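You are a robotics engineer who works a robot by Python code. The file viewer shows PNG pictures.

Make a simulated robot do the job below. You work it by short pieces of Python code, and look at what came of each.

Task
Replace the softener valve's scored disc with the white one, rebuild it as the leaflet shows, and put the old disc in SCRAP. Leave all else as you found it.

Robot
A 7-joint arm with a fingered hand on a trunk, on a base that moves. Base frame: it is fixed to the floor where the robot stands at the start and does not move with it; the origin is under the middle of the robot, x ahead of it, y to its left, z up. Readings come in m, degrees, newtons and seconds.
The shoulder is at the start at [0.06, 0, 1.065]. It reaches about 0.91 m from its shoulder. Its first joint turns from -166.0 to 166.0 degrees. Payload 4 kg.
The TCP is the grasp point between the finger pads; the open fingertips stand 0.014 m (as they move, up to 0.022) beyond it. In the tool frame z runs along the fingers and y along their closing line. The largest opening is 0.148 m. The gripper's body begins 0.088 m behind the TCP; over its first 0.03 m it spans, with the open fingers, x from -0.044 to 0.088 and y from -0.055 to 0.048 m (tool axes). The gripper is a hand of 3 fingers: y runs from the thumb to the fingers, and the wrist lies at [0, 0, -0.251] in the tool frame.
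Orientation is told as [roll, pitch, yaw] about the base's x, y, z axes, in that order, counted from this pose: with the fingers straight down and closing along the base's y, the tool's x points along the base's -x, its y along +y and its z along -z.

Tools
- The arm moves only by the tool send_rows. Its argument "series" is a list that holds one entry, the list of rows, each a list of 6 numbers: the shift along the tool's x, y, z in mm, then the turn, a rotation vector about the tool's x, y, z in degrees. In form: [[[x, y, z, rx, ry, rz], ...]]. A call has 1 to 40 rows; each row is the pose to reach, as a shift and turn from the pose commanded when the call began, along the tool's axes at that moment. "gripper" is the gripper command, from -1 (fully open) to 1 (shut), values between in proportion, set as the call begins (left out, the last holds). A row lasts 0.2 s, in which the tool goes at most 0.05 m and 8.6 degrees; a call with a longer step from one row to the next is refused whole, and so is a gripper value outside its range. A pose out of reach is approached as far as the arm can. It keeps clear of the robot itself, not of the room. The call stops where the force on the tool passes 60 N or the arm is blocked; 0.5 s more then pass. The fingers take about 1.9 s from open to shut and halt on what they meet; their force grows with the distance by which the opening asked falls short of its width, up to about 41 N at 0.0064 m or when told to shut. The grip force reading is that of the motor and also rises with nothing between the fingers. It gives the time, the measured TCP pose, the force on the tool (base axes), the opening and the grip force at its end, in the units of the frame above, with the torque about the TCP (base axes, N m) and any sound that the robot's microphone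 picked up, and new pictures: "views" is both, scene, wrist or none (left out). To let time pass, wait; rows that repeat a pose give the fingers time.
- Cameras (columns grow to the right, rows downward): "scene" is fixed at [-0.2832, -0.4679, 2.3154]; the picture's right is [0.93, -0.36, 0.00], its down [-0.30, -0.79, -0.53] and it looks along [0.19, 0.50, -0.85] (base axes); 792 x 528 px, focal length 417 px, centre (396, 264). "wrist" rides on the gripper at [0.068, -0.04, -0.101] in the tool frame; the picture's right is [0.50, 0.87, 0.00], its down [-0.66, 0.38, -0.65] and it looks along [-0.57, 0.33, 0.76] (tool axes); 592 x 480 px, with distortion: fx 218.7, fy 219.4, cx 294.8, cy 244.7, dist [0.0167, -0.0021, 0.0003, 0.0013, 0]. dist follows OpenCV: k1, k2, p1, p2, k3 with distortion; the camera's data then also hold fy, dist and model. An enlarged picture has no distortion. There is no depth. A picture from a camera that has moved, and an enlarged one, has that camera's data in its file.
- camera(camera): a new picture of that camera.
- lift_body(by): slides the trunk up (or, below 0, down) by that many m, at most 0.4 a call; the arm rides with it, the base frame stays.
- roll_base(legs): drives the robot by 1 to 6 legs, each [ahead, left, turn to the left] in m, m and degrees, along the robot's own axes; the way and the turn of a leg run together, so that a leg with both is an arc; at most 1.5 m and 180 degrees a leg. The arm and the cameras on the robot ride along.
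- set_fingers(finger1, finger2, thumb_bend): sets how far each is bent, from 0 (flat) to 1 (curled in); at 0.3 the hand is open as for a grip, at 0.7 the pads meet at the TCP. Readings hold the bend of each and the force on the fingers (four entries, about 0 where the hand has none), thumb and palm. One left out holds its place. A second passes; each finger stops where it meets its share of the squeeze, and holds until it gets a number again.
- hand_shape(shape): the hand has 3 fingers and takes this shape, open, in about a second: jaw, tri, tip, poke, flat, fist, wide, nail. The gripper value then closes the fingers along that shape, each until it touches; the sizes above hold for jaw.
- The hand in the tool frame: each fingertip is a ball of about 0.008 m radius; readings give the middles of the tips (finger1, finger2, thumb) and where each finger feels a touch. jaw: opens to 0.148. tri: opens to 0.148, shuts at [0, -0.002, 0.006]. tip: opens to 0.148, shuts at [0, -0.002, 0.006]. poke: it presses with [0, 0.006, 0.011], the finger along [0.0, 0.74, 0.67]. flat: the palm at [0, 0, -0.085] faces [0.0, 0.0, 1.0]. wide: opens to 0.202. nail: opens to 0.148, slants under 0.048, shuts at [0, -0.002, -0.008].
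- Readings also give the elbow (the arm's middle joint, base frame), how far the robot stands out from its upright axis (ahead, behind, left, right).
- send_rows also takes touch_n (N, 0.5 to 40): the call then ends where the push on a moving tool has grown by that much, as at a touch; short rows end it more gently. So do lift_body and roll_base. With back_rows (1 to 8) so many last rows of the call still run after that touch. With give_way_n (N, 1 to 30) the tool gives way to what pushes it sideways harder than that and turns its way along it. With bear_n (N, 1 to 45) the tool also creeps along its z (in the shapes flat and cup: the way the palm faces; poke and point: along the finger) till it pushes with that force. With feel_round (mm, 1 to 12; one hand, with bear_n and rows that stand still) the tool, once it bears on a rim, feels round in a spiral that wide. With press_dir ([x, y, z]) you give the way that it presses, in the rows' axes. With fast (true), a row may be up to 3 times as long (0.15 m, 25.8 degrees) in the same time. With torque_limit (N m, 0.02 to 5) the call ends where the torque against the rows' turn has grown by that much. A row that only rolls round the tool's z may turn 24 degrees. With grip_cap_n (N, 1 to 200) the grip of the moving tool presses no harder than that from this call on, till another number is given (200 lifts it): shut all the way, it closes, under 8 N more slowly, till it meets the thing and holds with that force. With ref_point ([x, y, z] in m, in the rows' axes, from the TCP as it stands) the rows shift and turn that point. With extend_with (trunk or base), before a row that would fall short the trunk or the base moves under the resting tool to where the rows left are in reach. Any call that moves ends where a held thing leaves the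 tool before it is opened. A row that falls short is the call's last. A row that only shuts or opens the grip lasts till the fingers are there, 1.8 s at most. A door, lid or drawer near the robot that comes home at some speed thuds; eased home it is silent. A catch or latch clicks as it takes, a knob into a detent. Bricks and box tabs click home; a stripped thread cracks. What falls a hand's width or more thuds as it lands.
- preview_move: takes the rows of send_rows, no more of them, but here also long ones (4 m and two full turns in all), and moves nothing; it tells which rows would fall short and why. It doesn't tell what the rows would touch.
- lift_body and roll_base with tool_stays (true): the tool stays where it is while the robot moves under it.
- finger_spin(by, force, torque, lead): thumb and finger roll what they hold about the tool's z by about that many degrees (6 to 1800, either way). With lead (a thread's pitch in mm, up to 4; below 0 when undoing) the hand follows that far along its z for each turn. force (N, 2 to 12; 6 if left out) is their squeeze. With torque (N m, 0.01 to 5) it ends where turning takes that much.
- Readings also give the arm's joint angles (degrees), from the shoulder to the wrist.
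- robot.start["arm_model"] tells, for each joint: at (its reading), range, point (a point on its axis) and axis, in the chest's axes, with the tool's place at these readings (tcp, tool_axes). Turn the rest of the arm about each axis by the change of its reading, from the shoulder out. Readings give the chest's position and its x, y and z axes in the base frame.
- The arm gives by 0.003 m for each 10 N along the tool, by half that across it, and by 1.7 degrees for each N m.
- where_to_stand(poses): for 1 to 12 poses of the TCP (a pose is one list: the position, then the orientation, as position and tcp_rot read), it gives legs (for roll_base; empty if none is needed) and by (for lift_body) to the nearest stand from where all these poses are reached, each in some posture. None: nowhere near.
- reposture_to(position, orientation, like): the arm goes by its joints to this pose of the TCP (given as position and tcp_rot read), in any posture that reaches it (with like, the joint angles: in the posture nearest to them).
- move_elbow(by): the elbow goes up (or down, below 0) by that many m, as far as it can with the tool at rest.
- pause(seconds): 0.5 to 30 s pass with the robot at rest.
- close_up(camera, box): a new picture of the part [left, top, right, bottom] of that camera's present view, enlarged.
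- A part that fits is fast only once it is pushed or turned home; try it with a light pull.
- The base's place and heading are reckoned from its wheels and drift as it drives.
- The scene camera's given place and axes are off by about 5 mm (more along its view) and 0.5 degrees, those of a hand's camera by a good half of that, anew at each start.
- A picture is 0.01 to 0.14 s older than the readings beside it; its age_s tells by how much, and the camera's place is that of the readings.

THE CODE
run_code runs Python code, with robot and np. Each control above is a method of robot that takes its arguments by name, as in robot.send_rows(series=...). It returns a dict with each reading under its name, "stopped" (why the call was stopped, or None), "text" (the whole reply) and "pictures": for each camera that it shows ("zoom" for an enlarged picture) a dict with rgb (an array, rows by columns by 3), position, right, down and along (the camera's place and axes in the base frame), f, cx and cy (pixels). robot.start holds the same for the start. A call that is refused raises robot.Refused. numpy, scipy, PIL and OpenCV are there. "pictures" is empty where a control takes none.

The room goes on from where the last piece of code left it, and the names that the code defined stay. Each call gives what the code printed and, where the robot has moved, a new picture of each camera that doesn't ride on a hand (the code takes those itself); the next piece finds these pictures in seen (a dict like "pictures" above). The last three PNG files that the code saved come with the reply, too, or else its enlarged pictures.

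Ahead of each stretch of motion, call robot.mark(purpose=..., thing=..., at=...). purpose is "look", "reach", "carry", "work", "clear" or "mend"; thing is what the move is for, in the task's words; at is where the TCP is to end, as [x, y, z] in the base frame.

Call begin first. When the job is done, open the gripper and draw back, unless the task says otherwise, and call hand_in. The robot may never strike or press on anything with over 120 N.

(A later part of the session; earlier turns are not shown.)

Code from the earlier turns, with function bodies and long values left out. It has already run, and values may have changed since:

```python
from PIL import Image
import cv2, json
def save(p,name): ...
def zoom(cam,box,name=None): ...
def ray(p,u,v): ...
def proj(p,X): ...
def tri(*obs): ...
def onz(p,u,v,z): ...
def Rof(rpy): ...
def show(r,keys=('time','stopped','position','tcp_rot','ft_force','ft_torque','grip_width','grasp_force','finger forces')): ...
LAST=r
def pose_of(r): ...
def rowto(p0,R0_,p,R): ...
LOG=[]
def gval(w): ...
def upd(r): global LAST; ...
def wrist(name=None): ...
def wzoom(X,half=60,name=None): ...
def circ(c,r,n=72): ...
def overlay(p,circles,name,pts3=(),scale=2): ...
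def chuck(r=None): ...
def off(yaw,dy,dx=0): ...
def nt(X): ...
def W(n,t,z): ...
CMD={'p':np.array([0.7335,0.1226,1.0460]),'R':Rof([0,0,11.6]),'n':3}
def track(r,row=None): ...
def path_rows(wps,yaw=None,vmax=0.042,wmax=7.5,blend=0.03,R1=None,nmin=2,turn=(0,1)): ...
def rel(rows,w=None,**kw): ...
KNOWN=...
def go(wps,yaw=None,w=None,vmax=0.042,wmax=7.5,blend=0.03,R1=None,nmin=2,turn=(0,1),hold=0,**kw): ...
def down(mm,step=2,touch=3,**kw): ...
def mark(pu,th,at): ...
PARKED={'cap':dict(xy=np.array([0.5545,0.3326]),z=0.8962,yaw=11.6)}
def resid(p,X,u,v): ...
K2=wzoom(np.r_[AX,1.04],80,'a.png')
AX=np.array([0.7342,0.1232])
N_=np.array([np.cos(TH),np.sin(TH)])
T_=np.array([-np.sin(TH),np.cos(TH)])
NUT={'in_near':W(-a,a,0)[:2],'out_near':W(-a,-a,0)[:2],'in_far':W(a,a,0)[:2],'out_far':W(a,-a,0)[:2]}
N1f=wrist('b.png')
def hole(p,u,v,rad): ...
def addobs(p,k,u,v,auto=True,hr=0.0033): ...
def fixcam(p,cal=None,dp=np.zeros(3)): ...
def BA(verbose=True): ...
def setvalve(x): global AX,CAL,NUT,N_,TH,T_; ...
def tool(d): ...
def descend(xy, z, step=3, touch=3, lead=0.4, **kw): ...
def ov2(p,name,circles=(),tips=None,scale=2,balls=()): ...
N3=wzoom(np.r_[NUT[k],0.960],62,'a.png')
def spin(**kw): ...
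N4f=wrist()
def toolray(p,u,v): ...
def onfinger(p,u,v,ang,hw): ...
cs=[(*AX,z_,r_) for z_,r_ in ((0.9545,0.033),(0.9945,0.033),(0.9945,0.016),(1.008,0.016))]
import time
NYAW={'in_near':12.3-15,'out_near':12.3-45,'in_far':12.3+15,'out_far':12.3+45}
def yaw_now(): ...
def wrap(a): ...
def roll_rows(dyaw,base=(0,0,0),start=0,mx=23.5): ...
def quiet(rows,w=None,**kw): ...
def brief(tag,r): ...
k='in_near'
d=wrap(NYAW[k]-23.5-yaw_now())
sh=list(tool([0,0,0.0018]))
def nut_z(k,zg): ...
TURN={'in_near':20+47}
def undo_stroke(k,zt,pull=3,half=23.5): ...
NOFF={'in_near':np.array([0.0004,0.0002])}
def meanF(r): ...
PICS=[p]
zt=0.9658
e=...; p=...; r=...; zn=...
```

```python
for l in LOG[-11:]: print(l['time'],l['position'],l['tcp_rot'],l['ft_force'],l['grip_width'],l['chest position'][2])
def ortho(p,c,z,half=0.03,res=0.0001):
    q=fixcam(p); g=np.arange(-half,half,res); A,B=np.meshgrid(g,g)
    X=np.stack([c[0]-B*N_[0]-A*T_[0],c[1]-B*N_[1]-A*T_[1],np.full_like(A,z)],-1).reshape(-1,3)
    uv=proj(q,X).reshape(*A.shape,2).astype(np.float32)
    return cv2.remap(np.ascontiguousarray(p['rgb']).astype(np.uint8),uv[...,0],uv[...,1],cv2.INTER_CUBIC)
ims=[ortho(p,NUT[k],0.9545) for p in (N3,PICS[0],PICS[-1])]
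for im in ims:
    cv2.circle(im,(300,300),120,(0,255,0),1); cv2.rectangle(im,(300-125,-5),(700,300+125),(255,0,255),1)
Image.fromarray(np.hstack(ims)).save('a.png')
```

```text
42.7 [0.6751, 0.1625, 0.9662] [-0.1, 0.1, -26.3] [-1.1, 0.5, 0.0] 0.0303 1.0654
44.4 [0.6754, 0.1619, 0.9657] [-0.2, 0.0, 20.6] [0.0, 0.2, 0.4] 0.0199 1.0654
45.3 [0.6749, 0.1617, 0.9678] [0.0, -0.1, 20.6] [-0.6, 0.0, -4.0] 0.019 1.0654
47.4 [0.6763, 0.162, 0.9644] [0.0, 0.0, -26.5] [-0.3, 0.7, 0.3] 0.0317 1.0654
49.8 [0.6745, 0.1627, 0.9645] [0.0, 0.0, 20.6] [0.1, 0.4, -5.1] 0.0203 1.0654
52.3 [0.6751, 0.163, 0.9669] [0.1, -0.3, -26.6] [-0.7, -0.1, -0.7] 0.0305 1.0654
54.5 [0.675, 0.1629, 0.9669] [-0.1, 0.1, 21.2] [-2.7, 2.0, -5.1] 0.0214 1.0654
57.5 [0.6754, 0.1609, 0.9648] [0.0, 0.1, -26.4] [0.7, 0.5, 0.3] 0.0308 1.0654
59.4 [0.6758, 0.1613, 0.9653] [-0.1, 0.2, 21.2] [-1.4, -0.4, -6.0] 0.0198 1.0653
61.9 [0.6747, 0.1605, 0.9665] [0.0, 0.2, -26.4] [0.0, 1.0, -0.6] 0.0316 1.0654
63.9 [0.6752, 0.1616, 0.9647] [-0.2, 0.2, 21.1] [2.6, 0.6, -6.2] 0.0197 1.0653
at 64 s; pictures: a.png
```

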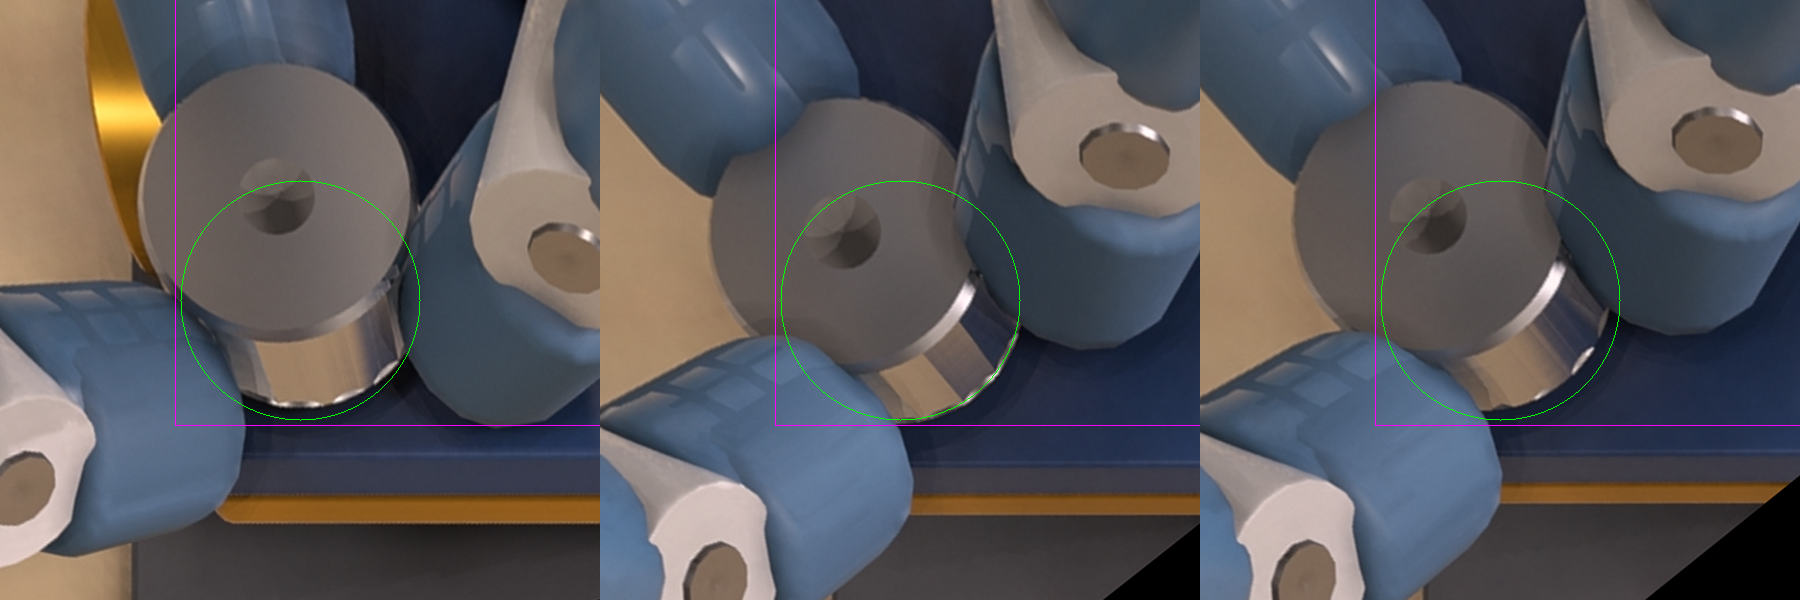

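```python
def undo_stroke(k,zt,pull=0,half=23.8,cap=15):
    dxy=NUT[k]+NOFF.get(k,0)-CMD['p'][:2]
    d=np.r_[dxy,zt-CMD['p'][2]]
    if np.linalg.norm(d)<0.0007: d=d*0
    sh=list(tool(d))
    rows=[[0]*6]+([sh+[0,0,0]] if np.any(d) else [])+roll_rows(wrap(NYAW[k]-half-yaw_now()),sh,mx=23.99)
    r=quiet(rows,w=0.031)
    if r['stopped'] or np.linalg.norm(r['ft_force'])>4: brief('back!',r); return None
    rows=[[0]*6]+roll_rows(2*half,mx=23.99)
    if pull: rows+=[[0,0,-pull,0,0,-2*half]]*3
    r=quiet(rows,gripper=1,grip_cap_n=cap,torque_limit=0.6); TURN[k]=TURN.get(k,0)+2*half
    brief(f'{TURN[k]:.0f}',r)
    return None if r['stopped'] else r
undo_stroke(k,0.9655); undo_stroke(k,0.9655,cap=22)
PICS.append(wzoom(np.r_[NUT[k],0.962],62))
r=quiet([[0,0,-z,0,0,0] for z in (2,4,5.5,7,7,7)],touch_n=12); brief('pull',r)
PICS.append(wzoom(np.r_[NUT[k],0.962],62))
ims=[ortho(p,NUT[k],0.9545) for p in (PICS[0],PICS[-2],PICS[-1])]
Image.fromarray(np.hstack(ims)).save('a.png')
```

```text
303 t68.7 p[0.6744, 0.1625, 0.965] yaw21.3 F[-0.1, -1.4, -4.0] Tz0.01 w0.0204 g15.5 []
350 t72.1 p[0.6753, 0.1619, 0.9647] yaw21.6 F[-1.0, -0.5, 0.2] Tz-0.02 w0.0201 g21.6 []
pull t73.4 p[0.6753, 0.162, 0.9651] yaw21.2 F[-1.5, -0.8, -0.4] Tz0.0 w0.0201 g22.0 ["stopped in row 4: the force on the tool changed by as much as was asked; the commanded pose now lies on the row's line, as far along as the tool got"]
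at 73 s; pictures: scene, a.png
```

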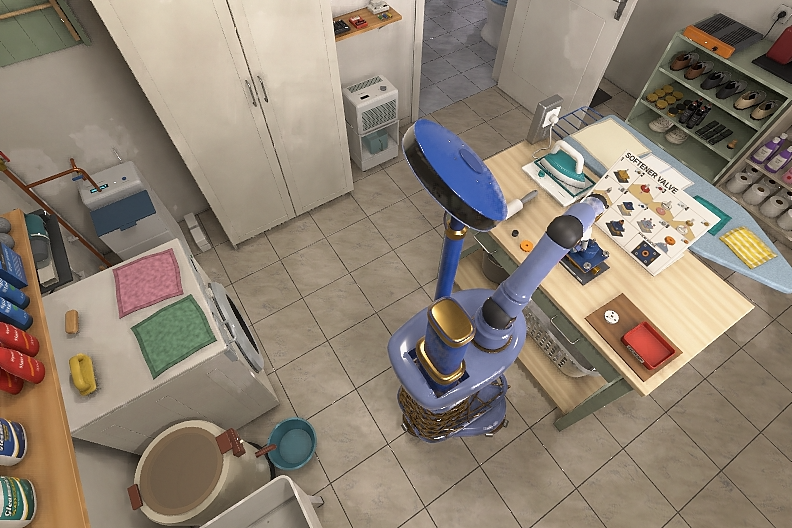

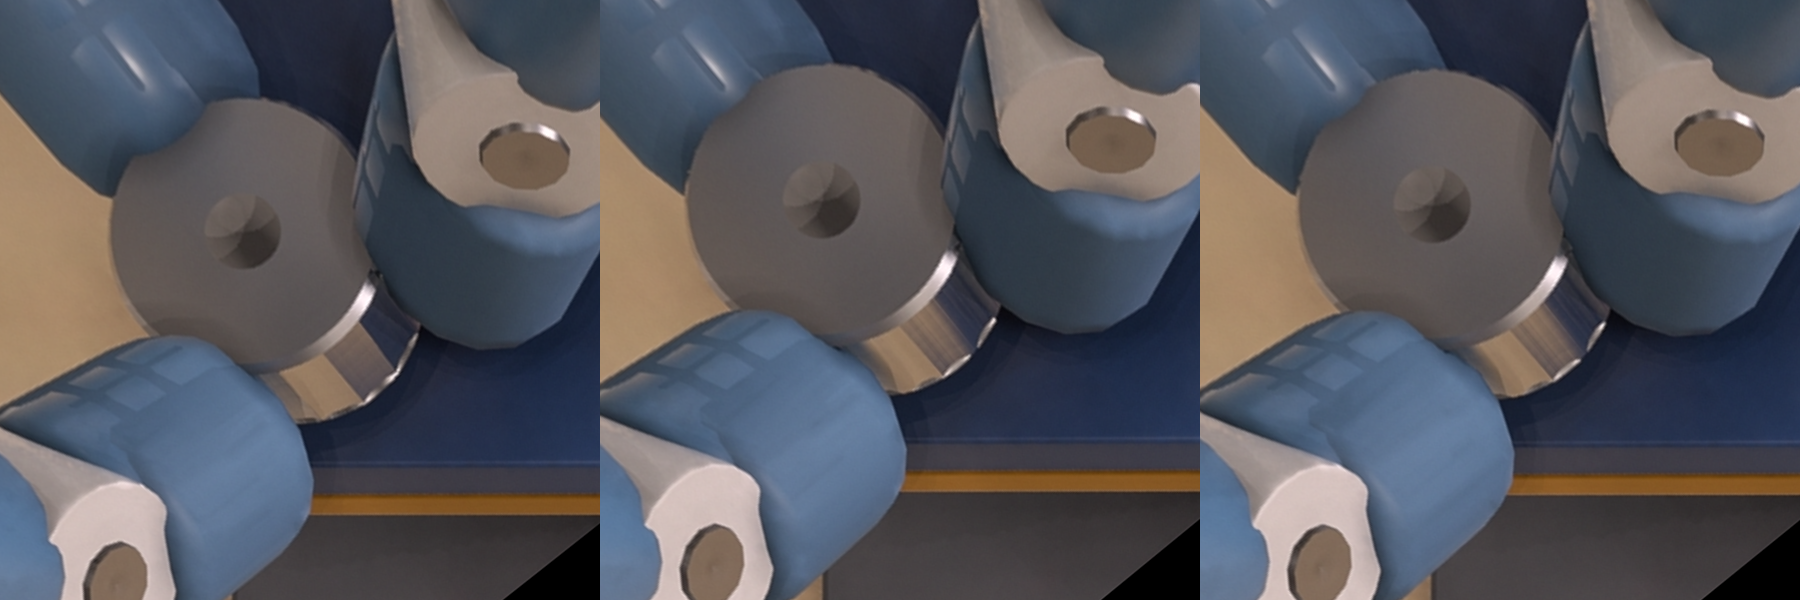

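```python
PITCH=0.00125; Z0=0.9655
def undo_stroke(k,pull=3,half=23.8,cap=15):
    zt=Z0+PITCH*max(0,TURN.get(k,0)-100)/360
    d=np.r_[NUT[k]+NOFF.get(k,0)-CMD['p'][:2],zt-CMD['p'][2]]
    if np.linalg.norm(d[:2])<0.0005: d[:2]=0
    if np.linalg.norm(d)<0.0007: d=d*0
    sh=list(tool(d)); dy=wrap(NYAW[k]-half-yaw_now())
    if LAST['grasp_force']>2 or abs(dy)>3:
        rows=[[0]*6]+([sh+[0,0,0]] if np.any(d) else [])+roll_rows(np.clip(dy,-47.9,47.9),sh,mx=23.99)
        r=quiet(rows,w=0.030)
        if r['stopped'] or np.linalg.norm(r['ft_force'])>4: brief('back!',r); return None
    rows=[[0]*6]+roll_rows(2*half,mx=23.99)
    if pull: rows+=[[0,0,-pull,0,0,-2*half]]
    r=quiet(rows,gripper=1,grip_cap_n=cap,torque_limit=0.6); TURN[k]=TURN.get(k,0)+2*half
    brief(f'{TURN[k]:.0f}',r)
    return None if r['stopped'] else r
def undo(k,n,pull_from=0):
    for i in range(n):
        pl=3 if TURN.get(k,0)+47>=pull_from else 0
        r=undo_stroke(k,pull=pl)
        if r is None: return 'stopped'
        if pl and r['ft_force'][2]>-2:
            r=quiet([[0,0,-1.5,0,0,0],[0,0,-3,0,0,0],[0,0,-3,0,0,0]]); brief('  check',r)
            if meanF(r)[2]>-2: return 'free'
    return 'on'
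t0=time.time()
print(undo(k,10)); print('wall',time.time()-t0)
PICS.append(wzoom(np.r_[NUT[k],0.962],62))
ims=[ortho(p,NUT[k],0.9545) for p in (PICS[0],PICS[-2],PICS[-1])]
Image.fromarray(np.hstack(ims)).save('a.png')
```

```text
398 t77.0 p[0.6755, 0.1616, 0.9676] yaw21.5 F[-1.9, 0.3, -7.5] Tz-0.03 w0.0208 g14.8 []
445 t81.4 p[0.6744, 0.1641, 0.9668] yaw21.6 F[-1.7, 0.4, -4.3] Tz-0.01 w0.0217 g15.2 []
493 t85.3 p[0.6745, 0.1633, 0.9673] yaw21.5 F[-4.1, -0.2, -5.4] Tz-0.02 w0.0206 g14.8 []
541 t89.9 p[0.6761, 0.1628, 0.966] yaw21.6 F[-0.4, -0.8, -7.4] Tz0.01 w0.0204 g15.2 []
588 t93.5 p[0.6747, 0.1621, 0.9663] yaw21.6 F[1.4, -1.6, -5.1] Tz-0.01 w0.0197 g15.4 []
636 t97.9 p[0.6739, 0.1616, 0.968] yaw21.6 F[1.1, 0.2, -3.5] Tz-0.03 w0.0225 g14.6 []
683 t101.7 p[0.6748, 0.1614, 0.9673] yaw21.6 F[-2.0, -1.7, -5.5] Tz-0.01 w0.0196 g14.6 []
731 t105.7 p[0.675, 0.1615, 0.9678] yaw21.4 F[-1.6, -1.9, -5.6] Tz-0.04 w0.0221 g15.4 []
779 t110.2 p[0.6756, 0.1625, 0.9664] yaw21.1 F[-0.6, -0.8, -7.0] Tz-0.04 w0.0188 g14.6 []
826 t114.8 p[0.6759, 0.1619, 0.9683] yaw21.4 F[1.8, -1.0, -5.8] Tz-0.03 w0.0197 g15.0 []
on
wall 135.96509099006653
at 115 s; pictures: scene, a.png
```

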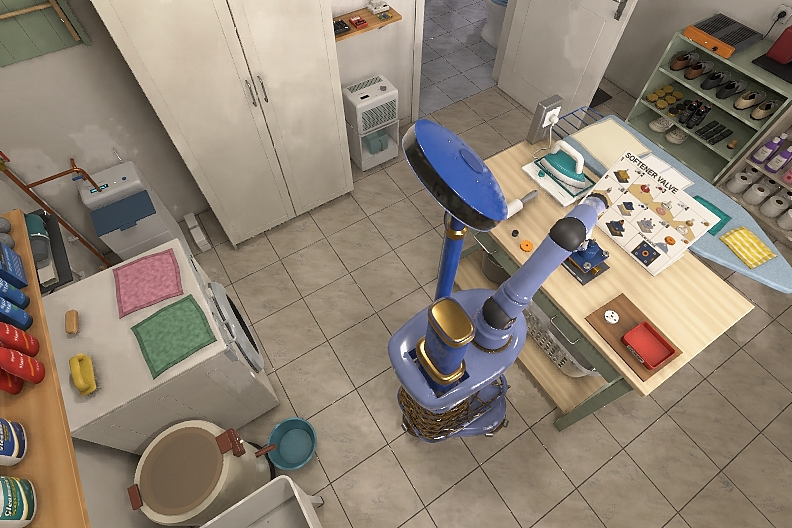

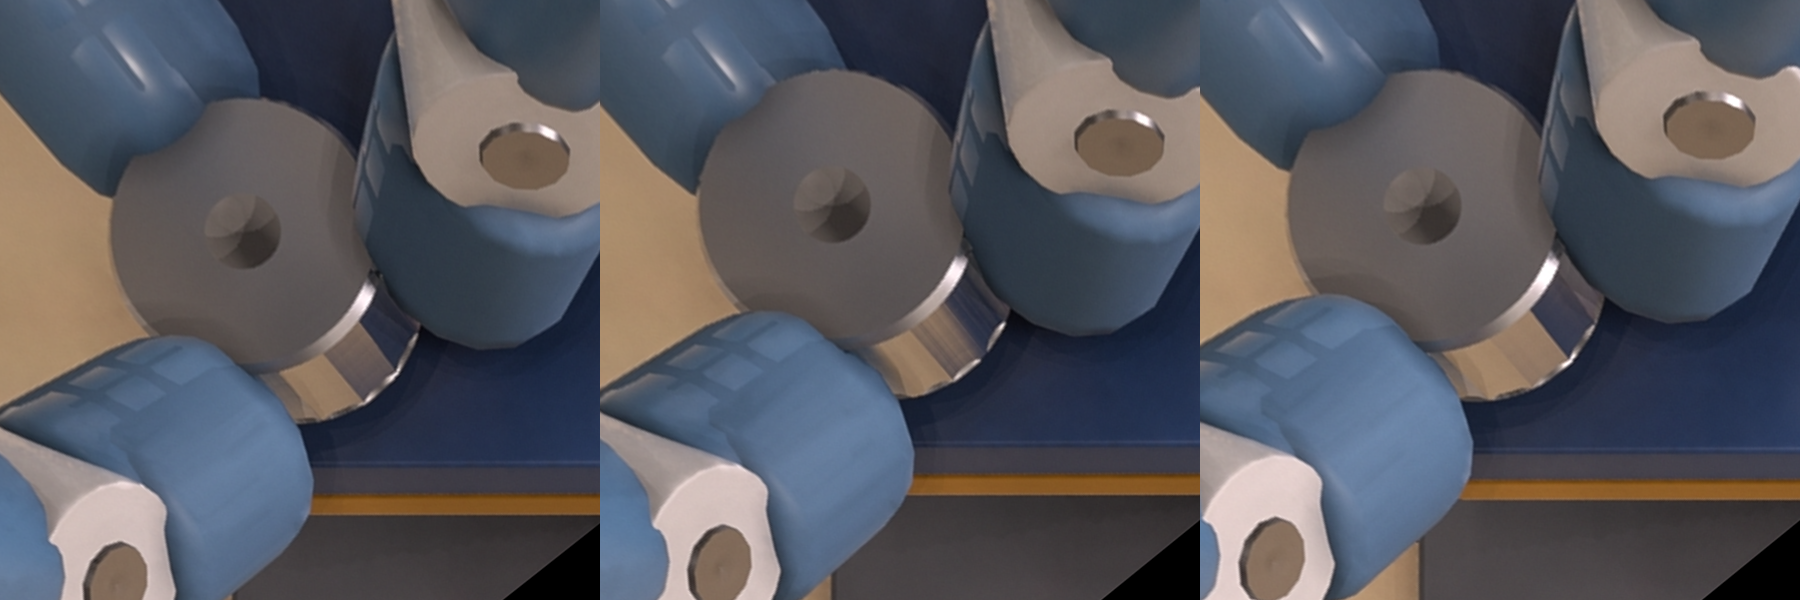

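```python
PITCH=0.0008; Z0=0.9658
t0=time.time()
print(undo(k,10)); print('wall',time.time()-t0)
PICS.append(wzoom(np.r_[NUT[k],0.962],62))
ims=[ortho(p,NUT[k],0.9545) for p in (PICS[0],PICS[-2],PICS[-1])]
Image.fromarray(np.hstack(ims)).save('a.png')
zoom('scene',[614,166,644,190],'b.png'); zoom('scene',[598,180,626,204],'c.png');
```

```text
874 t119.2 p[0.6743, 0.1629, 0.9672] yaw21.2 F[0.9, 0.4, -5.4] Tz-0.01 w0.0204 g15.2 []
921 t123.6 p[0.675, 0.1627, 0.9665] yaw21.3 F[-0.8, -0.8, -6.8] Tz-0.03 w0.0207 g15.1 []
969 t128.3 p[0.6744, 0.1611, 0.9663] yaw21.4 F[0.6, -0.4, -6.8] Tz-0.04 w0.0213 g15.0 []
1017 t132.2 p[0.6749, 0.1631, 0.9678] yaw21.5 F[-0.1, -1.0, -7.5] Tz-0.06 w0.0199 g15.3 []
1064 t136.3 p[0.6752, 0.1613, 0.9675] yaw21.5 F[-0.4, -1.6, -7.0] Tz-0.01 w0.02 g15.1 []
1112 t140.5 p[0.6751, 0.162, 0.9686] yaw21.3 F[-1.1, 0.0, -8.3] Tz-0.04 w0.0216 g15.0 []
1159 t144.8 p[0.6749, 0.1616, 0.9707] yaw21.5 F[0.3, -0.4, -0.2] Tz-0.01 w0.0224 g15.0 []
  check t145.6 p[0.6753, 0.1615, 0.9747] yaw21.4 F[-0.5, 0.5, -0.8] Tz-0.01 w0.0225 g14.6 []
free
wall 78.7758674621582
at 146 s; pictures: scene, a.png, b.png, c.png
```

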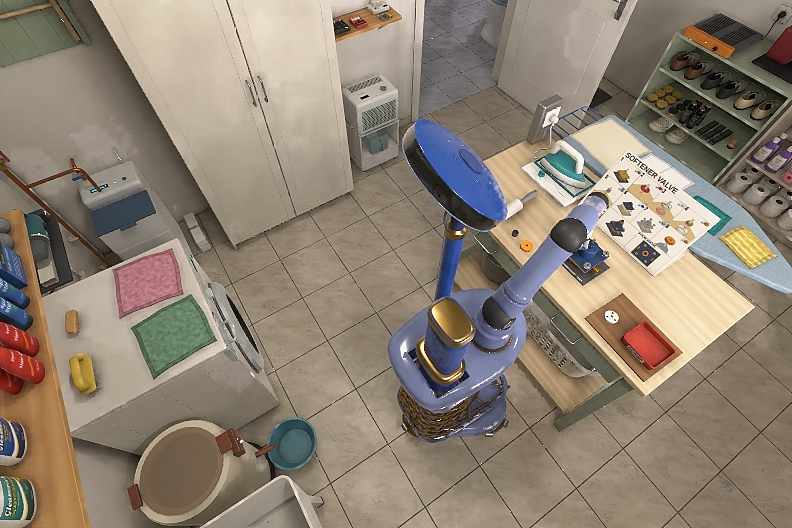

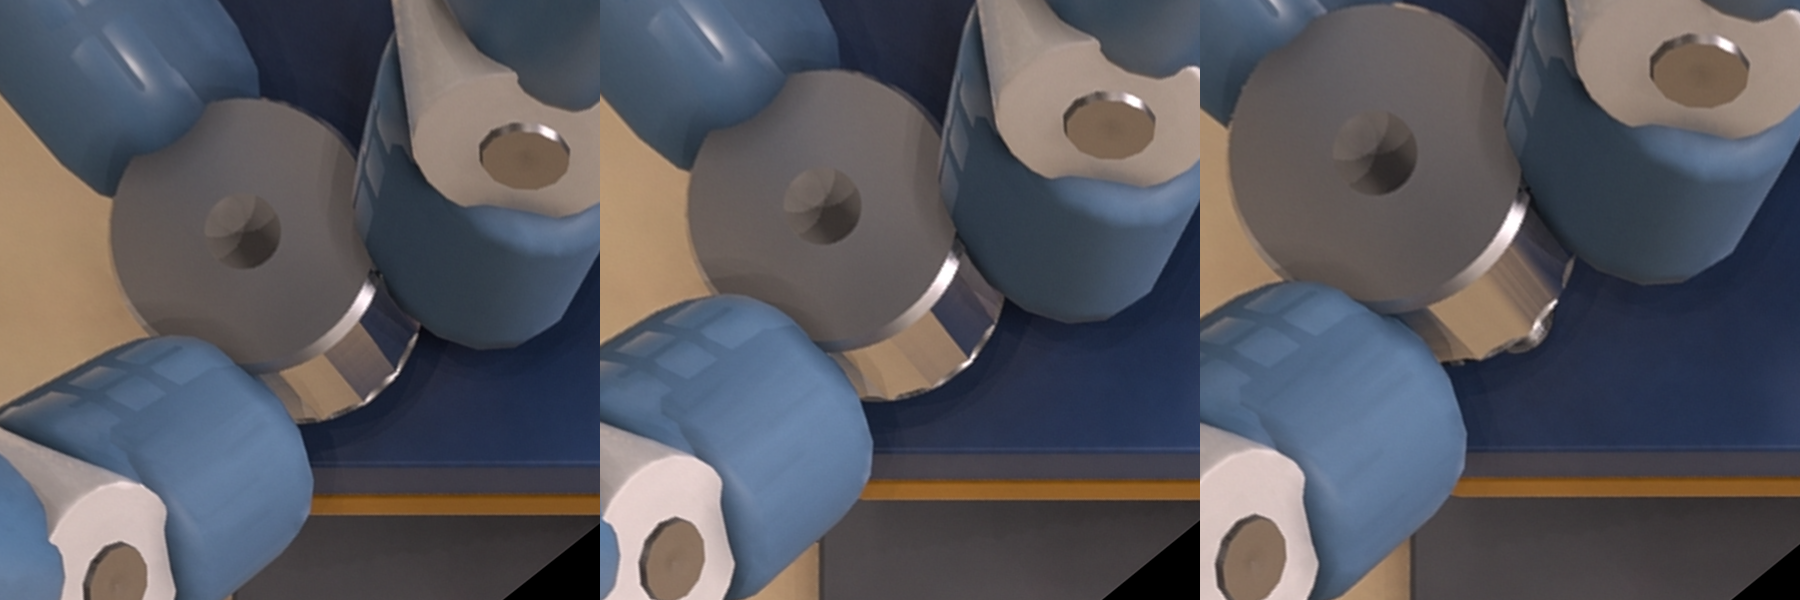

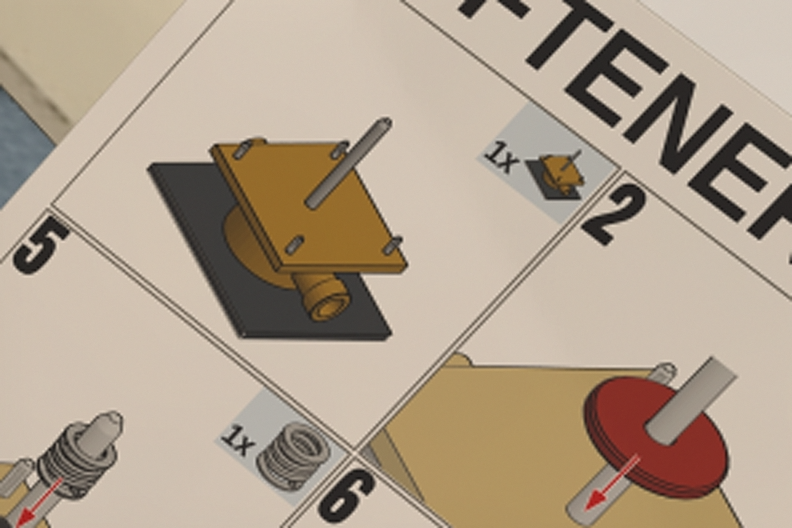

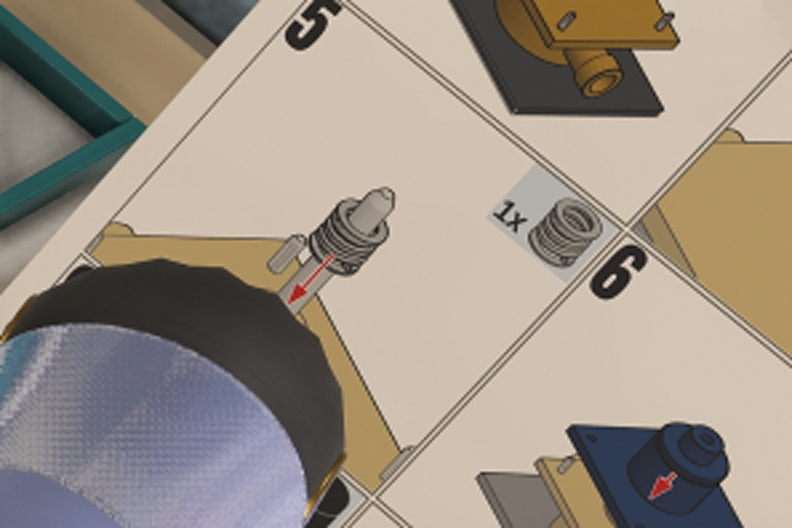

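```python
NPARK={'in_near':W(-0.145,0.095,0)[:2],'in_far':W(-0.145,0.04,0)[:2],'out_far':W(-0.145,-0.015,0)[:2],'out_near':W(-0.145,-0.075,0)[:2]}
def park_nut(k,yaw,via):
    mark('carry','cover nut',np.r_[NPARK[k],0.893])
    p=CMD['p'].copy()
    go([[p[0],p[1],via[0][2]]]+via+[np.r_[NPARK[k],0.902]],yaw=yaw,blend=0.02,vmax=0.035,turn=(0.25,0.8))
    down(16,2,2.5); c=chuck()
    PARKED[k]=dict(xy=c[0][:2],z=LAST['position'][2],yaw=yaw,tcp=np.array(LAST['position']))
    mark('clear','cover nut',CMD['p'])
    rel([[0]*6],w=0.036)
    PARKED[k]['pic']=wzoom(np.r_[c[0][:2],0.885],80,'a.png')
park_nut('in_near',24,[np.r_[NPARK['in_near'],1.0]])
```

```text
time: 147.8 | stopped: None | position: [0.5707, 0.1846, 0.9022] | tcp_rot: [0.0, 0.3, 24.1] | ft_force: [0.4, 0.5, -0.4] | ft_torque: [0.01, 0.01, 0.03] | grip_width: 0.0225 | grasp_force: 15.6 | finger forces: [13.4, 13.6, 0.0, 0.0, 11.9, 0.0]
   innov mm [-1.5 -0.9  0.2] cmd [0.5717 0.1853 0.9021]
time: 149.3 | stopped: stopped in row 5: the force on the tool changed by as much as was asked; the commanded pose now lies on the row's line, as far along as the tool got | position: [0.5712, 0.1852, 0.8957] | tcp_rot: [0.0, 0.2, 24.0] | ft_force: [0.1, -0.4, 0.1] | ft_torque: [0.03, 0.01, 0.0] | grip_width: 0.0226 | grasp_force: 15.3 | finger forces: [14.4, 14.8, 0.0, 0.0, 11.2, 0.0]
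   >> stopped in row 5: the force on the tool changed by as much as was asked; the commanded pose now lies on the row's line, as far along as the tool got
chuck tool [-0.0002  0.001   0.0048] dia 0.0175 world [0.571  0.1862 0.8909] tips [[0.0147, 0.0086, 0.0048], [-0.0148, 0.0093, 0.0048], [-0.0001, -0.0158, 0.0048]]
time: 150.7 | stopped: None | position: [0.5711, 0.1852, 0.8956] | tcp_rot: [0.0, 0.2, 24.0] | ft_force: [-0.2, 0.2, -0.6] | ft_torque: [-0.04, 0.0, 0.02] | grip_width: 0.0355 | grasp_force: 0.0 | finger forces: [0.0, 0.1, 0.1, 0.1, 0.0, 0.0]
   >> mean force: [-0.12, -0.32, 0.26]
   innov mm [-0.1  0.  -0.1] cmd [0.5712 0.1852 0.8957]
at 151 s; pictures: scene, a.png
```

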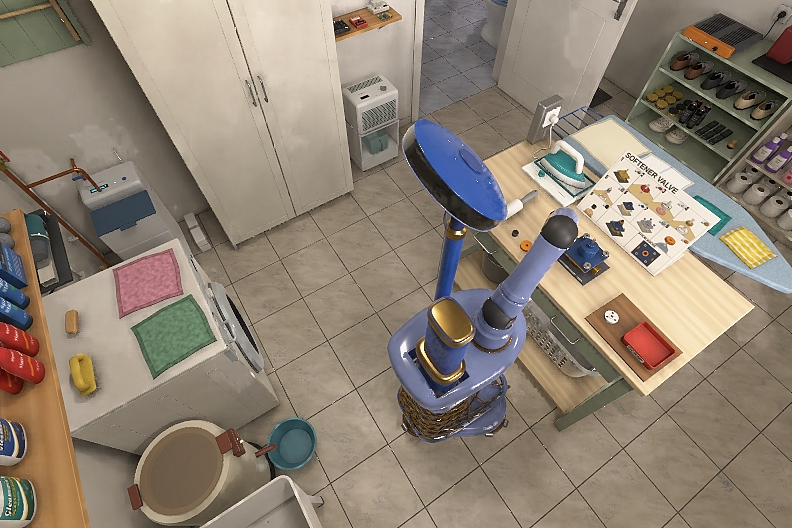

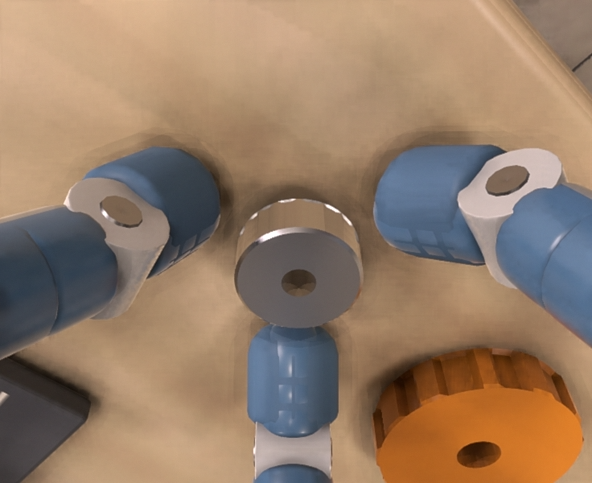

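```python
k='in_far'
mark('reach','cover nut',np.r_[NUT[k],0.966])
p=CMD['p'].copy()
go([[p[0],p[1],1.03],W(0.0,0.085,1.035),np.r_[NUT[k],1.03],np.r_[NUT[k],0.988]],yaw=NYAW[k]-15,w=0.032,blend=0.03,vmax=0.035)
F1=wzoom(np.r_[NUT[k],0.967],100); F1f=wrist('b.png')
ov2(F1,'a.png',[(*NUT[k],0.9666,0.012),(*NUT[k],0.9546,0.012)],LAST['fingertips'])
```

```text
time: 154.2 | stopped: None | position: [0.7732, 0.1833, 0.9911] | tcp_rot: [0.3, -0.1, 12.6] | ft_force: [-1.1, -0.1, -0.6] | ft_torque: [0.0, -0.03, 0.0] | grip_width: 0.0312 | grasp_force: 0.0 | finger forces: [0.0, 0.1, 0.1, 0.0, 0.1, 0.0]
   innov mm [0.9 0.1 3.1] cmd [0.7726 0.1832 0.989 ]
at 154 s; pictures: scene, b.png, a.png
```

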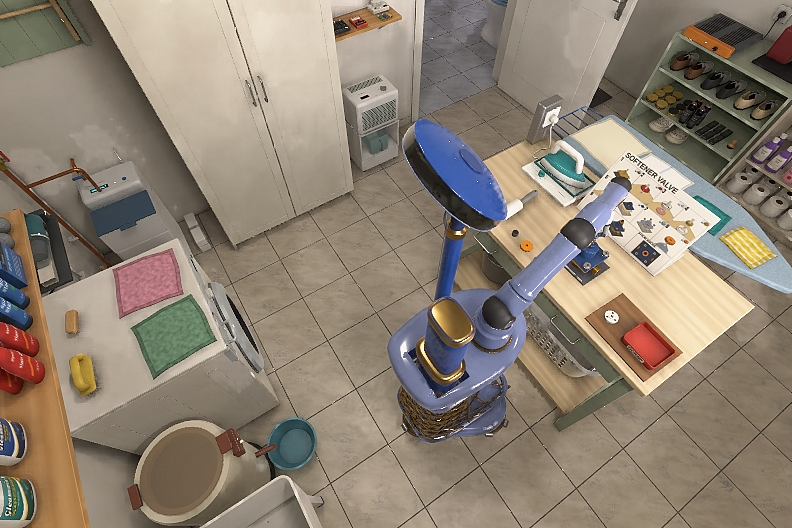

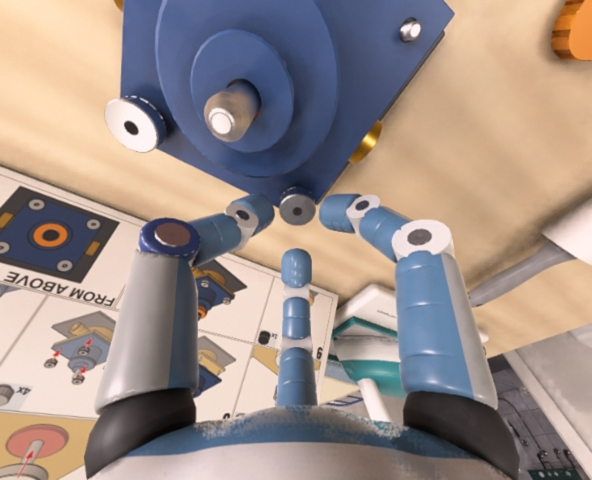

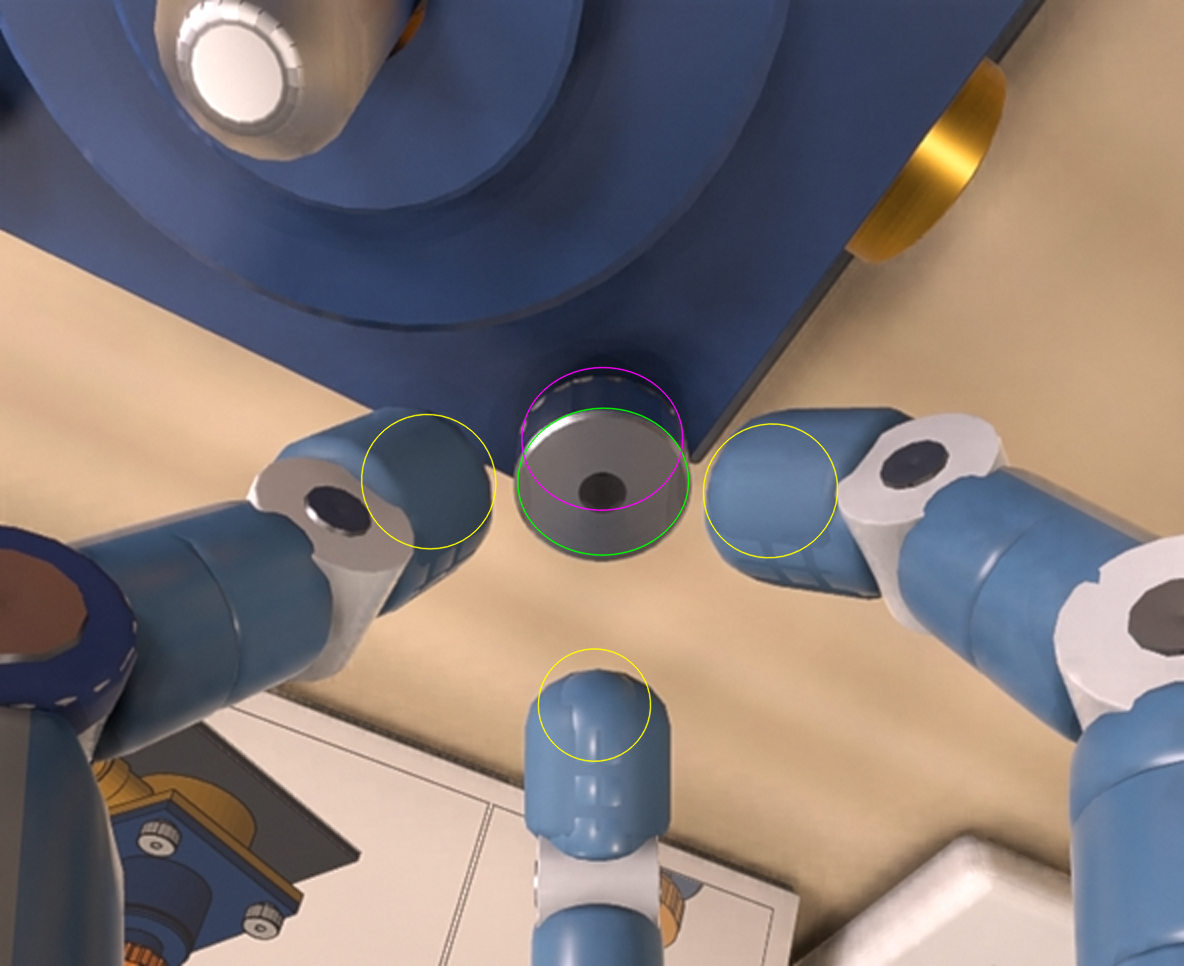

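```python
def settle_on_nut(k,z=None,yaw=None):
    z=Z0 if z is None else z
    yaw=NYAW[k]-23.8 if yaw is None else yaw
    return go([np.r_[NUT[k]+NOFF.get(k,0),z]],yaw=yaw,vmax=0.008,w=0.030,touch_n=3)
addobs(F1,'in_far',301,245); addobs(F1,'stem',119,37,False); addobs(F1f,'out_far',131,128)
settle_on_nut(k)
mark('work','cover nut',np.r_[NUT[k],0.968])
TURN[k]=0
print(undo(k,1,pull_from=950)); c=chuck(); print('nut',NUT[k],LAST.get('touch'))
G0=wzoom(np.r_[NUT[k],0.962],62,'a.png')
```

```text
time: 155.7 | stopped: None | position: [0.7724, 0.1832, 0.9669] | tcp_rot: [0.3, 0.1, 3.5] | ft_force: [1.1, 0.5, 0.0] | ft_torque: [-0.01, -0.02, -0.01] | grip_width: 0.03 | grasp_force: 0.1 | finger forces: [0.0, 0.0, 0.1, 0.1, 0.0, 0.0]
   innov mm [0.1 0.  1.1] cmd [0.7723 0.1832 0.9661]
48 t157.5 p[0.7721, 0.1826, 0.9665] yaw51.2 F[-0.8, -0.3, -0.1] Tz0.01 w0.0195 g14.5 []
on
chuck tool [-0.0005  0.0001  0.0052] dia 0.0164 world [0.7723 0.183  0.9613] tips [[0.0133, 0.0086, 0.005], [-0.0141, 0.0088, 0.0055], [-0.0001, -0.0161, 0.0051]]
nut [0.7723 0.1832] [[0.0096, 0.0068, 0.0045], [-0.0119, 0.0071, 0.0048], [-0.001, -0.0105, 0.0054]]
at 158 s; pictures: scene, a.png
```

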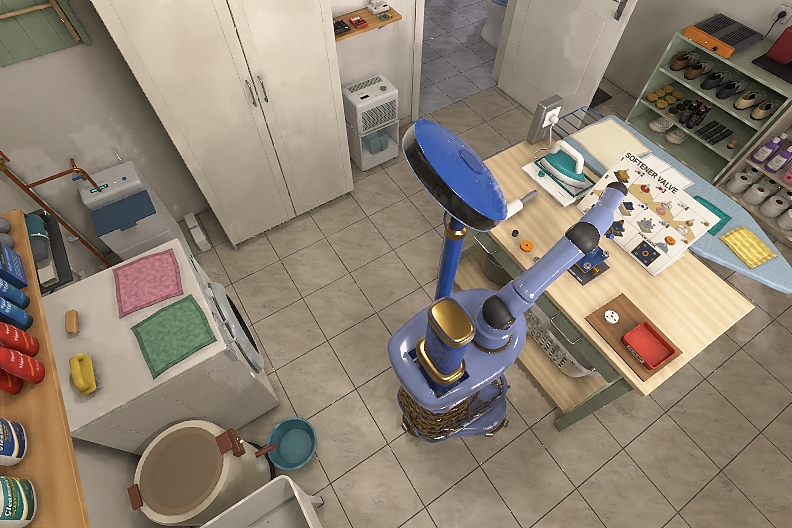

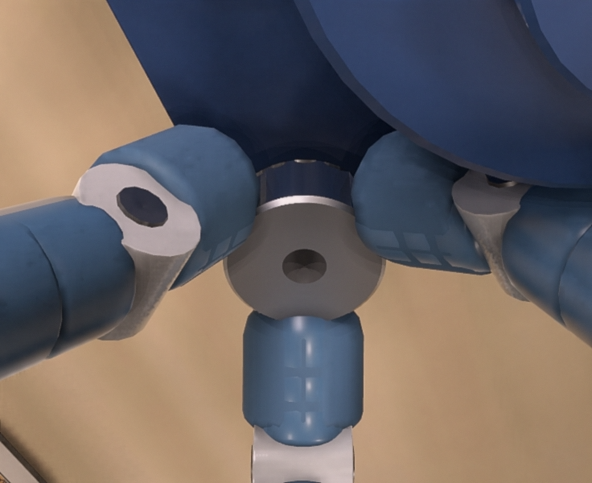

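```python
t0=time.time()
print(undo(k,13,pull_from=950)); print('wall',time.time()-t0)
G1=wzoom(np.r_[NUT[k],0.962],62)
Image.fromarray(np.hstack([ortho(p,NUT[k],0.9545) for p in (G0,G1)])).save('a.png')
```

```text
95 t161.1 p[0.7741, 0.182, 0.9649] yaw51.5 F[-0.7, -0.8, 0.0] Tz-0.06 w0.0209 g10.5 []
143 t164.6 p[0.7729, 0.1838, 0.9649] yaw50.7 F[-0.3, -0.6, -0.9] Tz-0.01 w0.0193 g15.0 []
190 t168.8 p[0.7722, 0.1835, 0.9652] yaw51.6 F[-0.2, 1.1, -0.3] Tz-0.06 w0.0205 g15.0 []
238 t172.4 p[0.7721, 0.1828, 0.9658] yaw51.2 F[-0.2, -1.4, 0.2] Tz0.01 w0.0191 g10.4 []
286 t176.2 p[0.7728, 0.1836, 0.967] yaw51.0 F[-0.5, 0.2, 0.7] Tz0.0 w0.0211 g10.6 []
333 t179.9 p[0.7726, 0.1846, 0.9655] yaw51.2 F[-0.9, 0.6, -0.6] Tz-0.05 w0.021 g15.0 []
381 t183.7 p[0.772, 0.1842, 0.9648] yaw51.3 F[4.6, 2.1, 0.3] Tz-0.03 w0.0208 g14.7 []
428 t188.1 p[0.7727, 0.1849, 0.9681] yaw51.5 F[-1.1, -0.8, 0.8] Tz-0.06 w0.0216 g15.2 []
476 t191.7 p[0.7736, 0.1835, 0.9664] yaw51.4 F[0.5, 0.2, 0.4] Tz0.02 w0.0223 g15.3 []
524 t195.4 p[0.7736, 0.1838, 0.9673] yaw50.9 F[-0.5, -0.3, -0.4] Tz0.0 w0.0222 g15.3 []
571 t198.9 p[0.772, 0.182, 0.9671] yaw51.1 F[1.0, -0.6, -0.8] Tz-0.01 w0.0213 g10.7 []
619 t202.5 p[0.7717, 0.1826, 0.9663] yaw51.3 F[-0.9, 0.5, -0.5] Tz-0.04 w0.0214 g9.9 []
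666 t206.8 p[0.7735, 0.1822, 0.9661] yaw51.3 F[3.3, -1.4, 0.1] Tz0.0 w0.0181 g12.1 []
on
wall 152.1933615207672
at 207 s; pictures: scene, a.png
```

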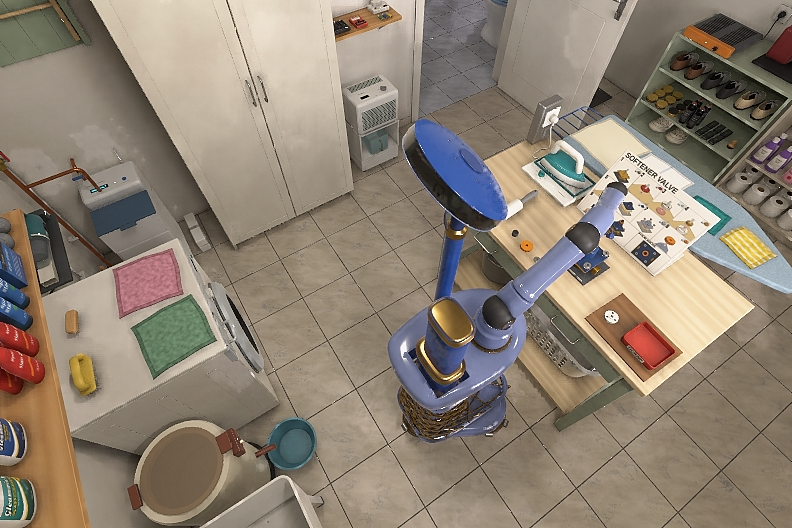

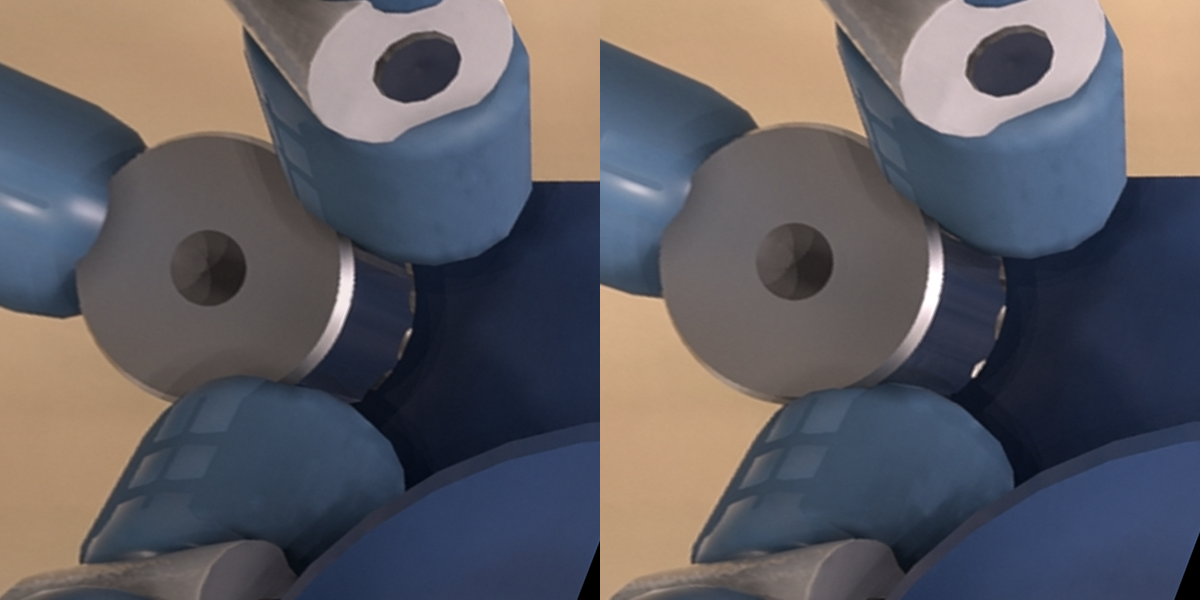

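```python
PITCH=0.001
t0=time.time()
res=undo(k,13,pull_from=990); print(res,'wall',time.time()-t0)
G2=wzoom(np.r_[NUT[k],0.962],62,'a.png')
```

```text
714 t211.2 p[0.7722, 0.1835, 0.9676] yaw51.0 F[1.5, 1.4, -2.2] Tz-0.02 w0.0192 g15.2 []
762 t215.5 p[0.7729, 0.1824, 0.9692] yaw51.3 F[1.8, -1.2, 2.1] Tz-0.01 w0.0204 g15.0 []
809 t218.9 p[0.7736, 0.1838, 0.9661] yaw51.4 F[1.8, -0.4, -0.1] Tz-0.05 w0.0202 g14.6 []
857 t222.8 p[0.7729, 0.1848, 0.9672] yaw50.9 F[0.1, -0.5, 0.7] Tz0.0 w0.0195 g10.5 []
904 t226.2 p[0.7725, 0.1827, 0.9678] yaw51.3 F[2.2, -2.5, -0.8] Tz-0.04 w0.0185 g15.2 []
952 t229.6 p[0.7734, 0.1822, 0.9663] yaw51.3 F[0.9, 0.9, -0.5] Tz-0.04 w0.0217 g11.1 []
1000 t233.3 p[0.7733, 0.1822, 0.9675] yaw51.5 F[4.1, 0.8, -5.0] Tz-0.01 w0.0186 g15.2 []
1047 t237.9 p[0.7734, 0.1828, 0.9679] yaw51.3 F[-1.9, -1.1, -6.6] Tz-0.02 w0.0204 g15.4 []
1095 t241.9 p[0.7725, 0.1827, 0.9697] yaw51.6 F[1.3, -1.8, -5.7] Tz-0.05 w0.0219 g15.2 []
1142 t246.8 p[0.7719, 0.1824, 0.9703] yaw51.1 F[-0.9, -1.4, -5.5] Tz0.01 w0.0201 g14.6 []
1190 t250.8 p[0.7724, 0.1828, 0.9727] yaw51.4 F[0.0, 0.4, 0.1] Tz-0.05 w0.0215 g14.8 []
  check t251.5 p[0.7723, 0.1833, 0.974] yaw51.4 F[-0.5, -0.4, -0.6] Tz0.02 w0.0214 g15.0 []
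free wall 127.79752707481384
at 252 s; pictures: scene, a.png
```

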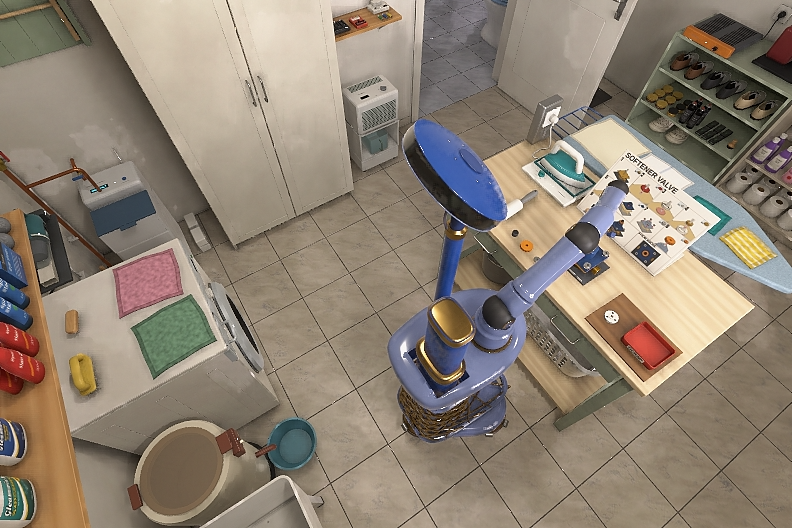

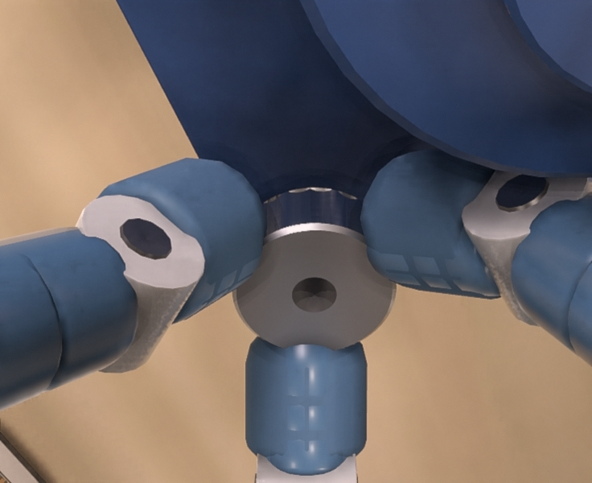

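```python
park_nut('in_far',42,[W(0.03,0.075,1.03),W(-0.10,0.06,1.02),np.r_[NPARK['in_far'],0.97]])
k='out_far'
mark('reach','cover nut',np.r_[NUT[k],0.966])
p=CMD['p'].copy()
go([[p[0],p[1],1.03],W(-0.03,-0.03,1.08),np.r_[NUT[k],1.07],np.r_[NUT[k],0.988]],yaw=NYAW[k]-15,w=0.032,blend=0.03,vmax=0.035)
F2=wzoom(np.r_[NUT[k],0.967],100); F2f=wrist('b.png')
ov2(F2,'c.png',[(*NUT[k],0.9666,0.012),(*NUT[k],0.9546,0.012)],LAST['fingertips'])
```

```text
time: 254.7 | stopped: None | position: [0.5853, 0.1314, 0.9015] | tcp_rot: [0.1, -0.1, 42.2] | ft_force: [-0.2, 0.2, 0.0] | ft_torque: [-0.01, 0.0, 0.0] | grip_width: 0.021 | grasp_force: 14.7 | finger forces: [15.1, 13.9, 0.0, 0.0, 11.7, 0.0]
   innov mm [ 1.4 -0.4 -0.5] cmd [0.5843 0.1317 0.9019]
time: 256.1 | stopped: stopped in row 4: the force on the tool changed by as much as was asked; the commanded pose now lies on the row's line, as far along as the tool got | position: [0.5848, 0.1312, 0.8965] | tcp_rot: [0.1, -0.1, 42.2] | ft_force: [0.0, -1.0, 1.2] | ft_torque: [0.02, 0.04, 0.03] | grip_width: 0.0207 | grasp_force: 15.0 | finger forces: [15.6, 14.5, 0.0, 0.0, 11.4, 0.0]
   >> stopped in row 4: the force on the tool changed by as much as was asked; the commanded pose now lies on the row's line, as far along as the tool got
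chuck tool [-0.0004  0.0011  0.005 ] dia 0.0175 world [0.5843 0.1323 0.8915] tips [[0.0145, 0.0089, 0.005], [-0.0155, 0.0083, 0.0052], [0.0002, -0.0156, 0.0047]]
time: 257.2 | stopped: None | position: [0.5849, 0.1314, 0.896] | tcp_rot: [0.1, -0.1, 42.2] | ft_force: [0.2, 0.0, 0.2] | ft_torque: [-0.01, 0.03, 0.03] | grip_width: 0.0364 | grasp_force: 0.0 | finger forces: [0.0, 0.1, 0.1, 0.0, 0.0, 0.0]
   >> mean force: [-0.02, -0.05, 0.86]
   innov mm [ 0.1  0.2 -0.5] cmd [0.5848 0.1313 0.8962]
time: 261.0 | stopped: None | position: [0.7918, 0.0867, 0.9872] | tcp_rot: [0.1, 0.0, 42.2] | ft_force: [0.0, 0.2, -0.4] | ft_torque: [-0.01, 0.03, 0.01] | grip_width: 0.032 | grasp_force: 0.1 | finger forces: [0.1, 0.0, 0.0, 0.1, 0.0, 0.0]
   innov mm [-1.8  1.2 -0.8] cmd [0.793  0.0859 0.9877]
at 261 s; pictures: scene, a.png, b.png, c.png
```

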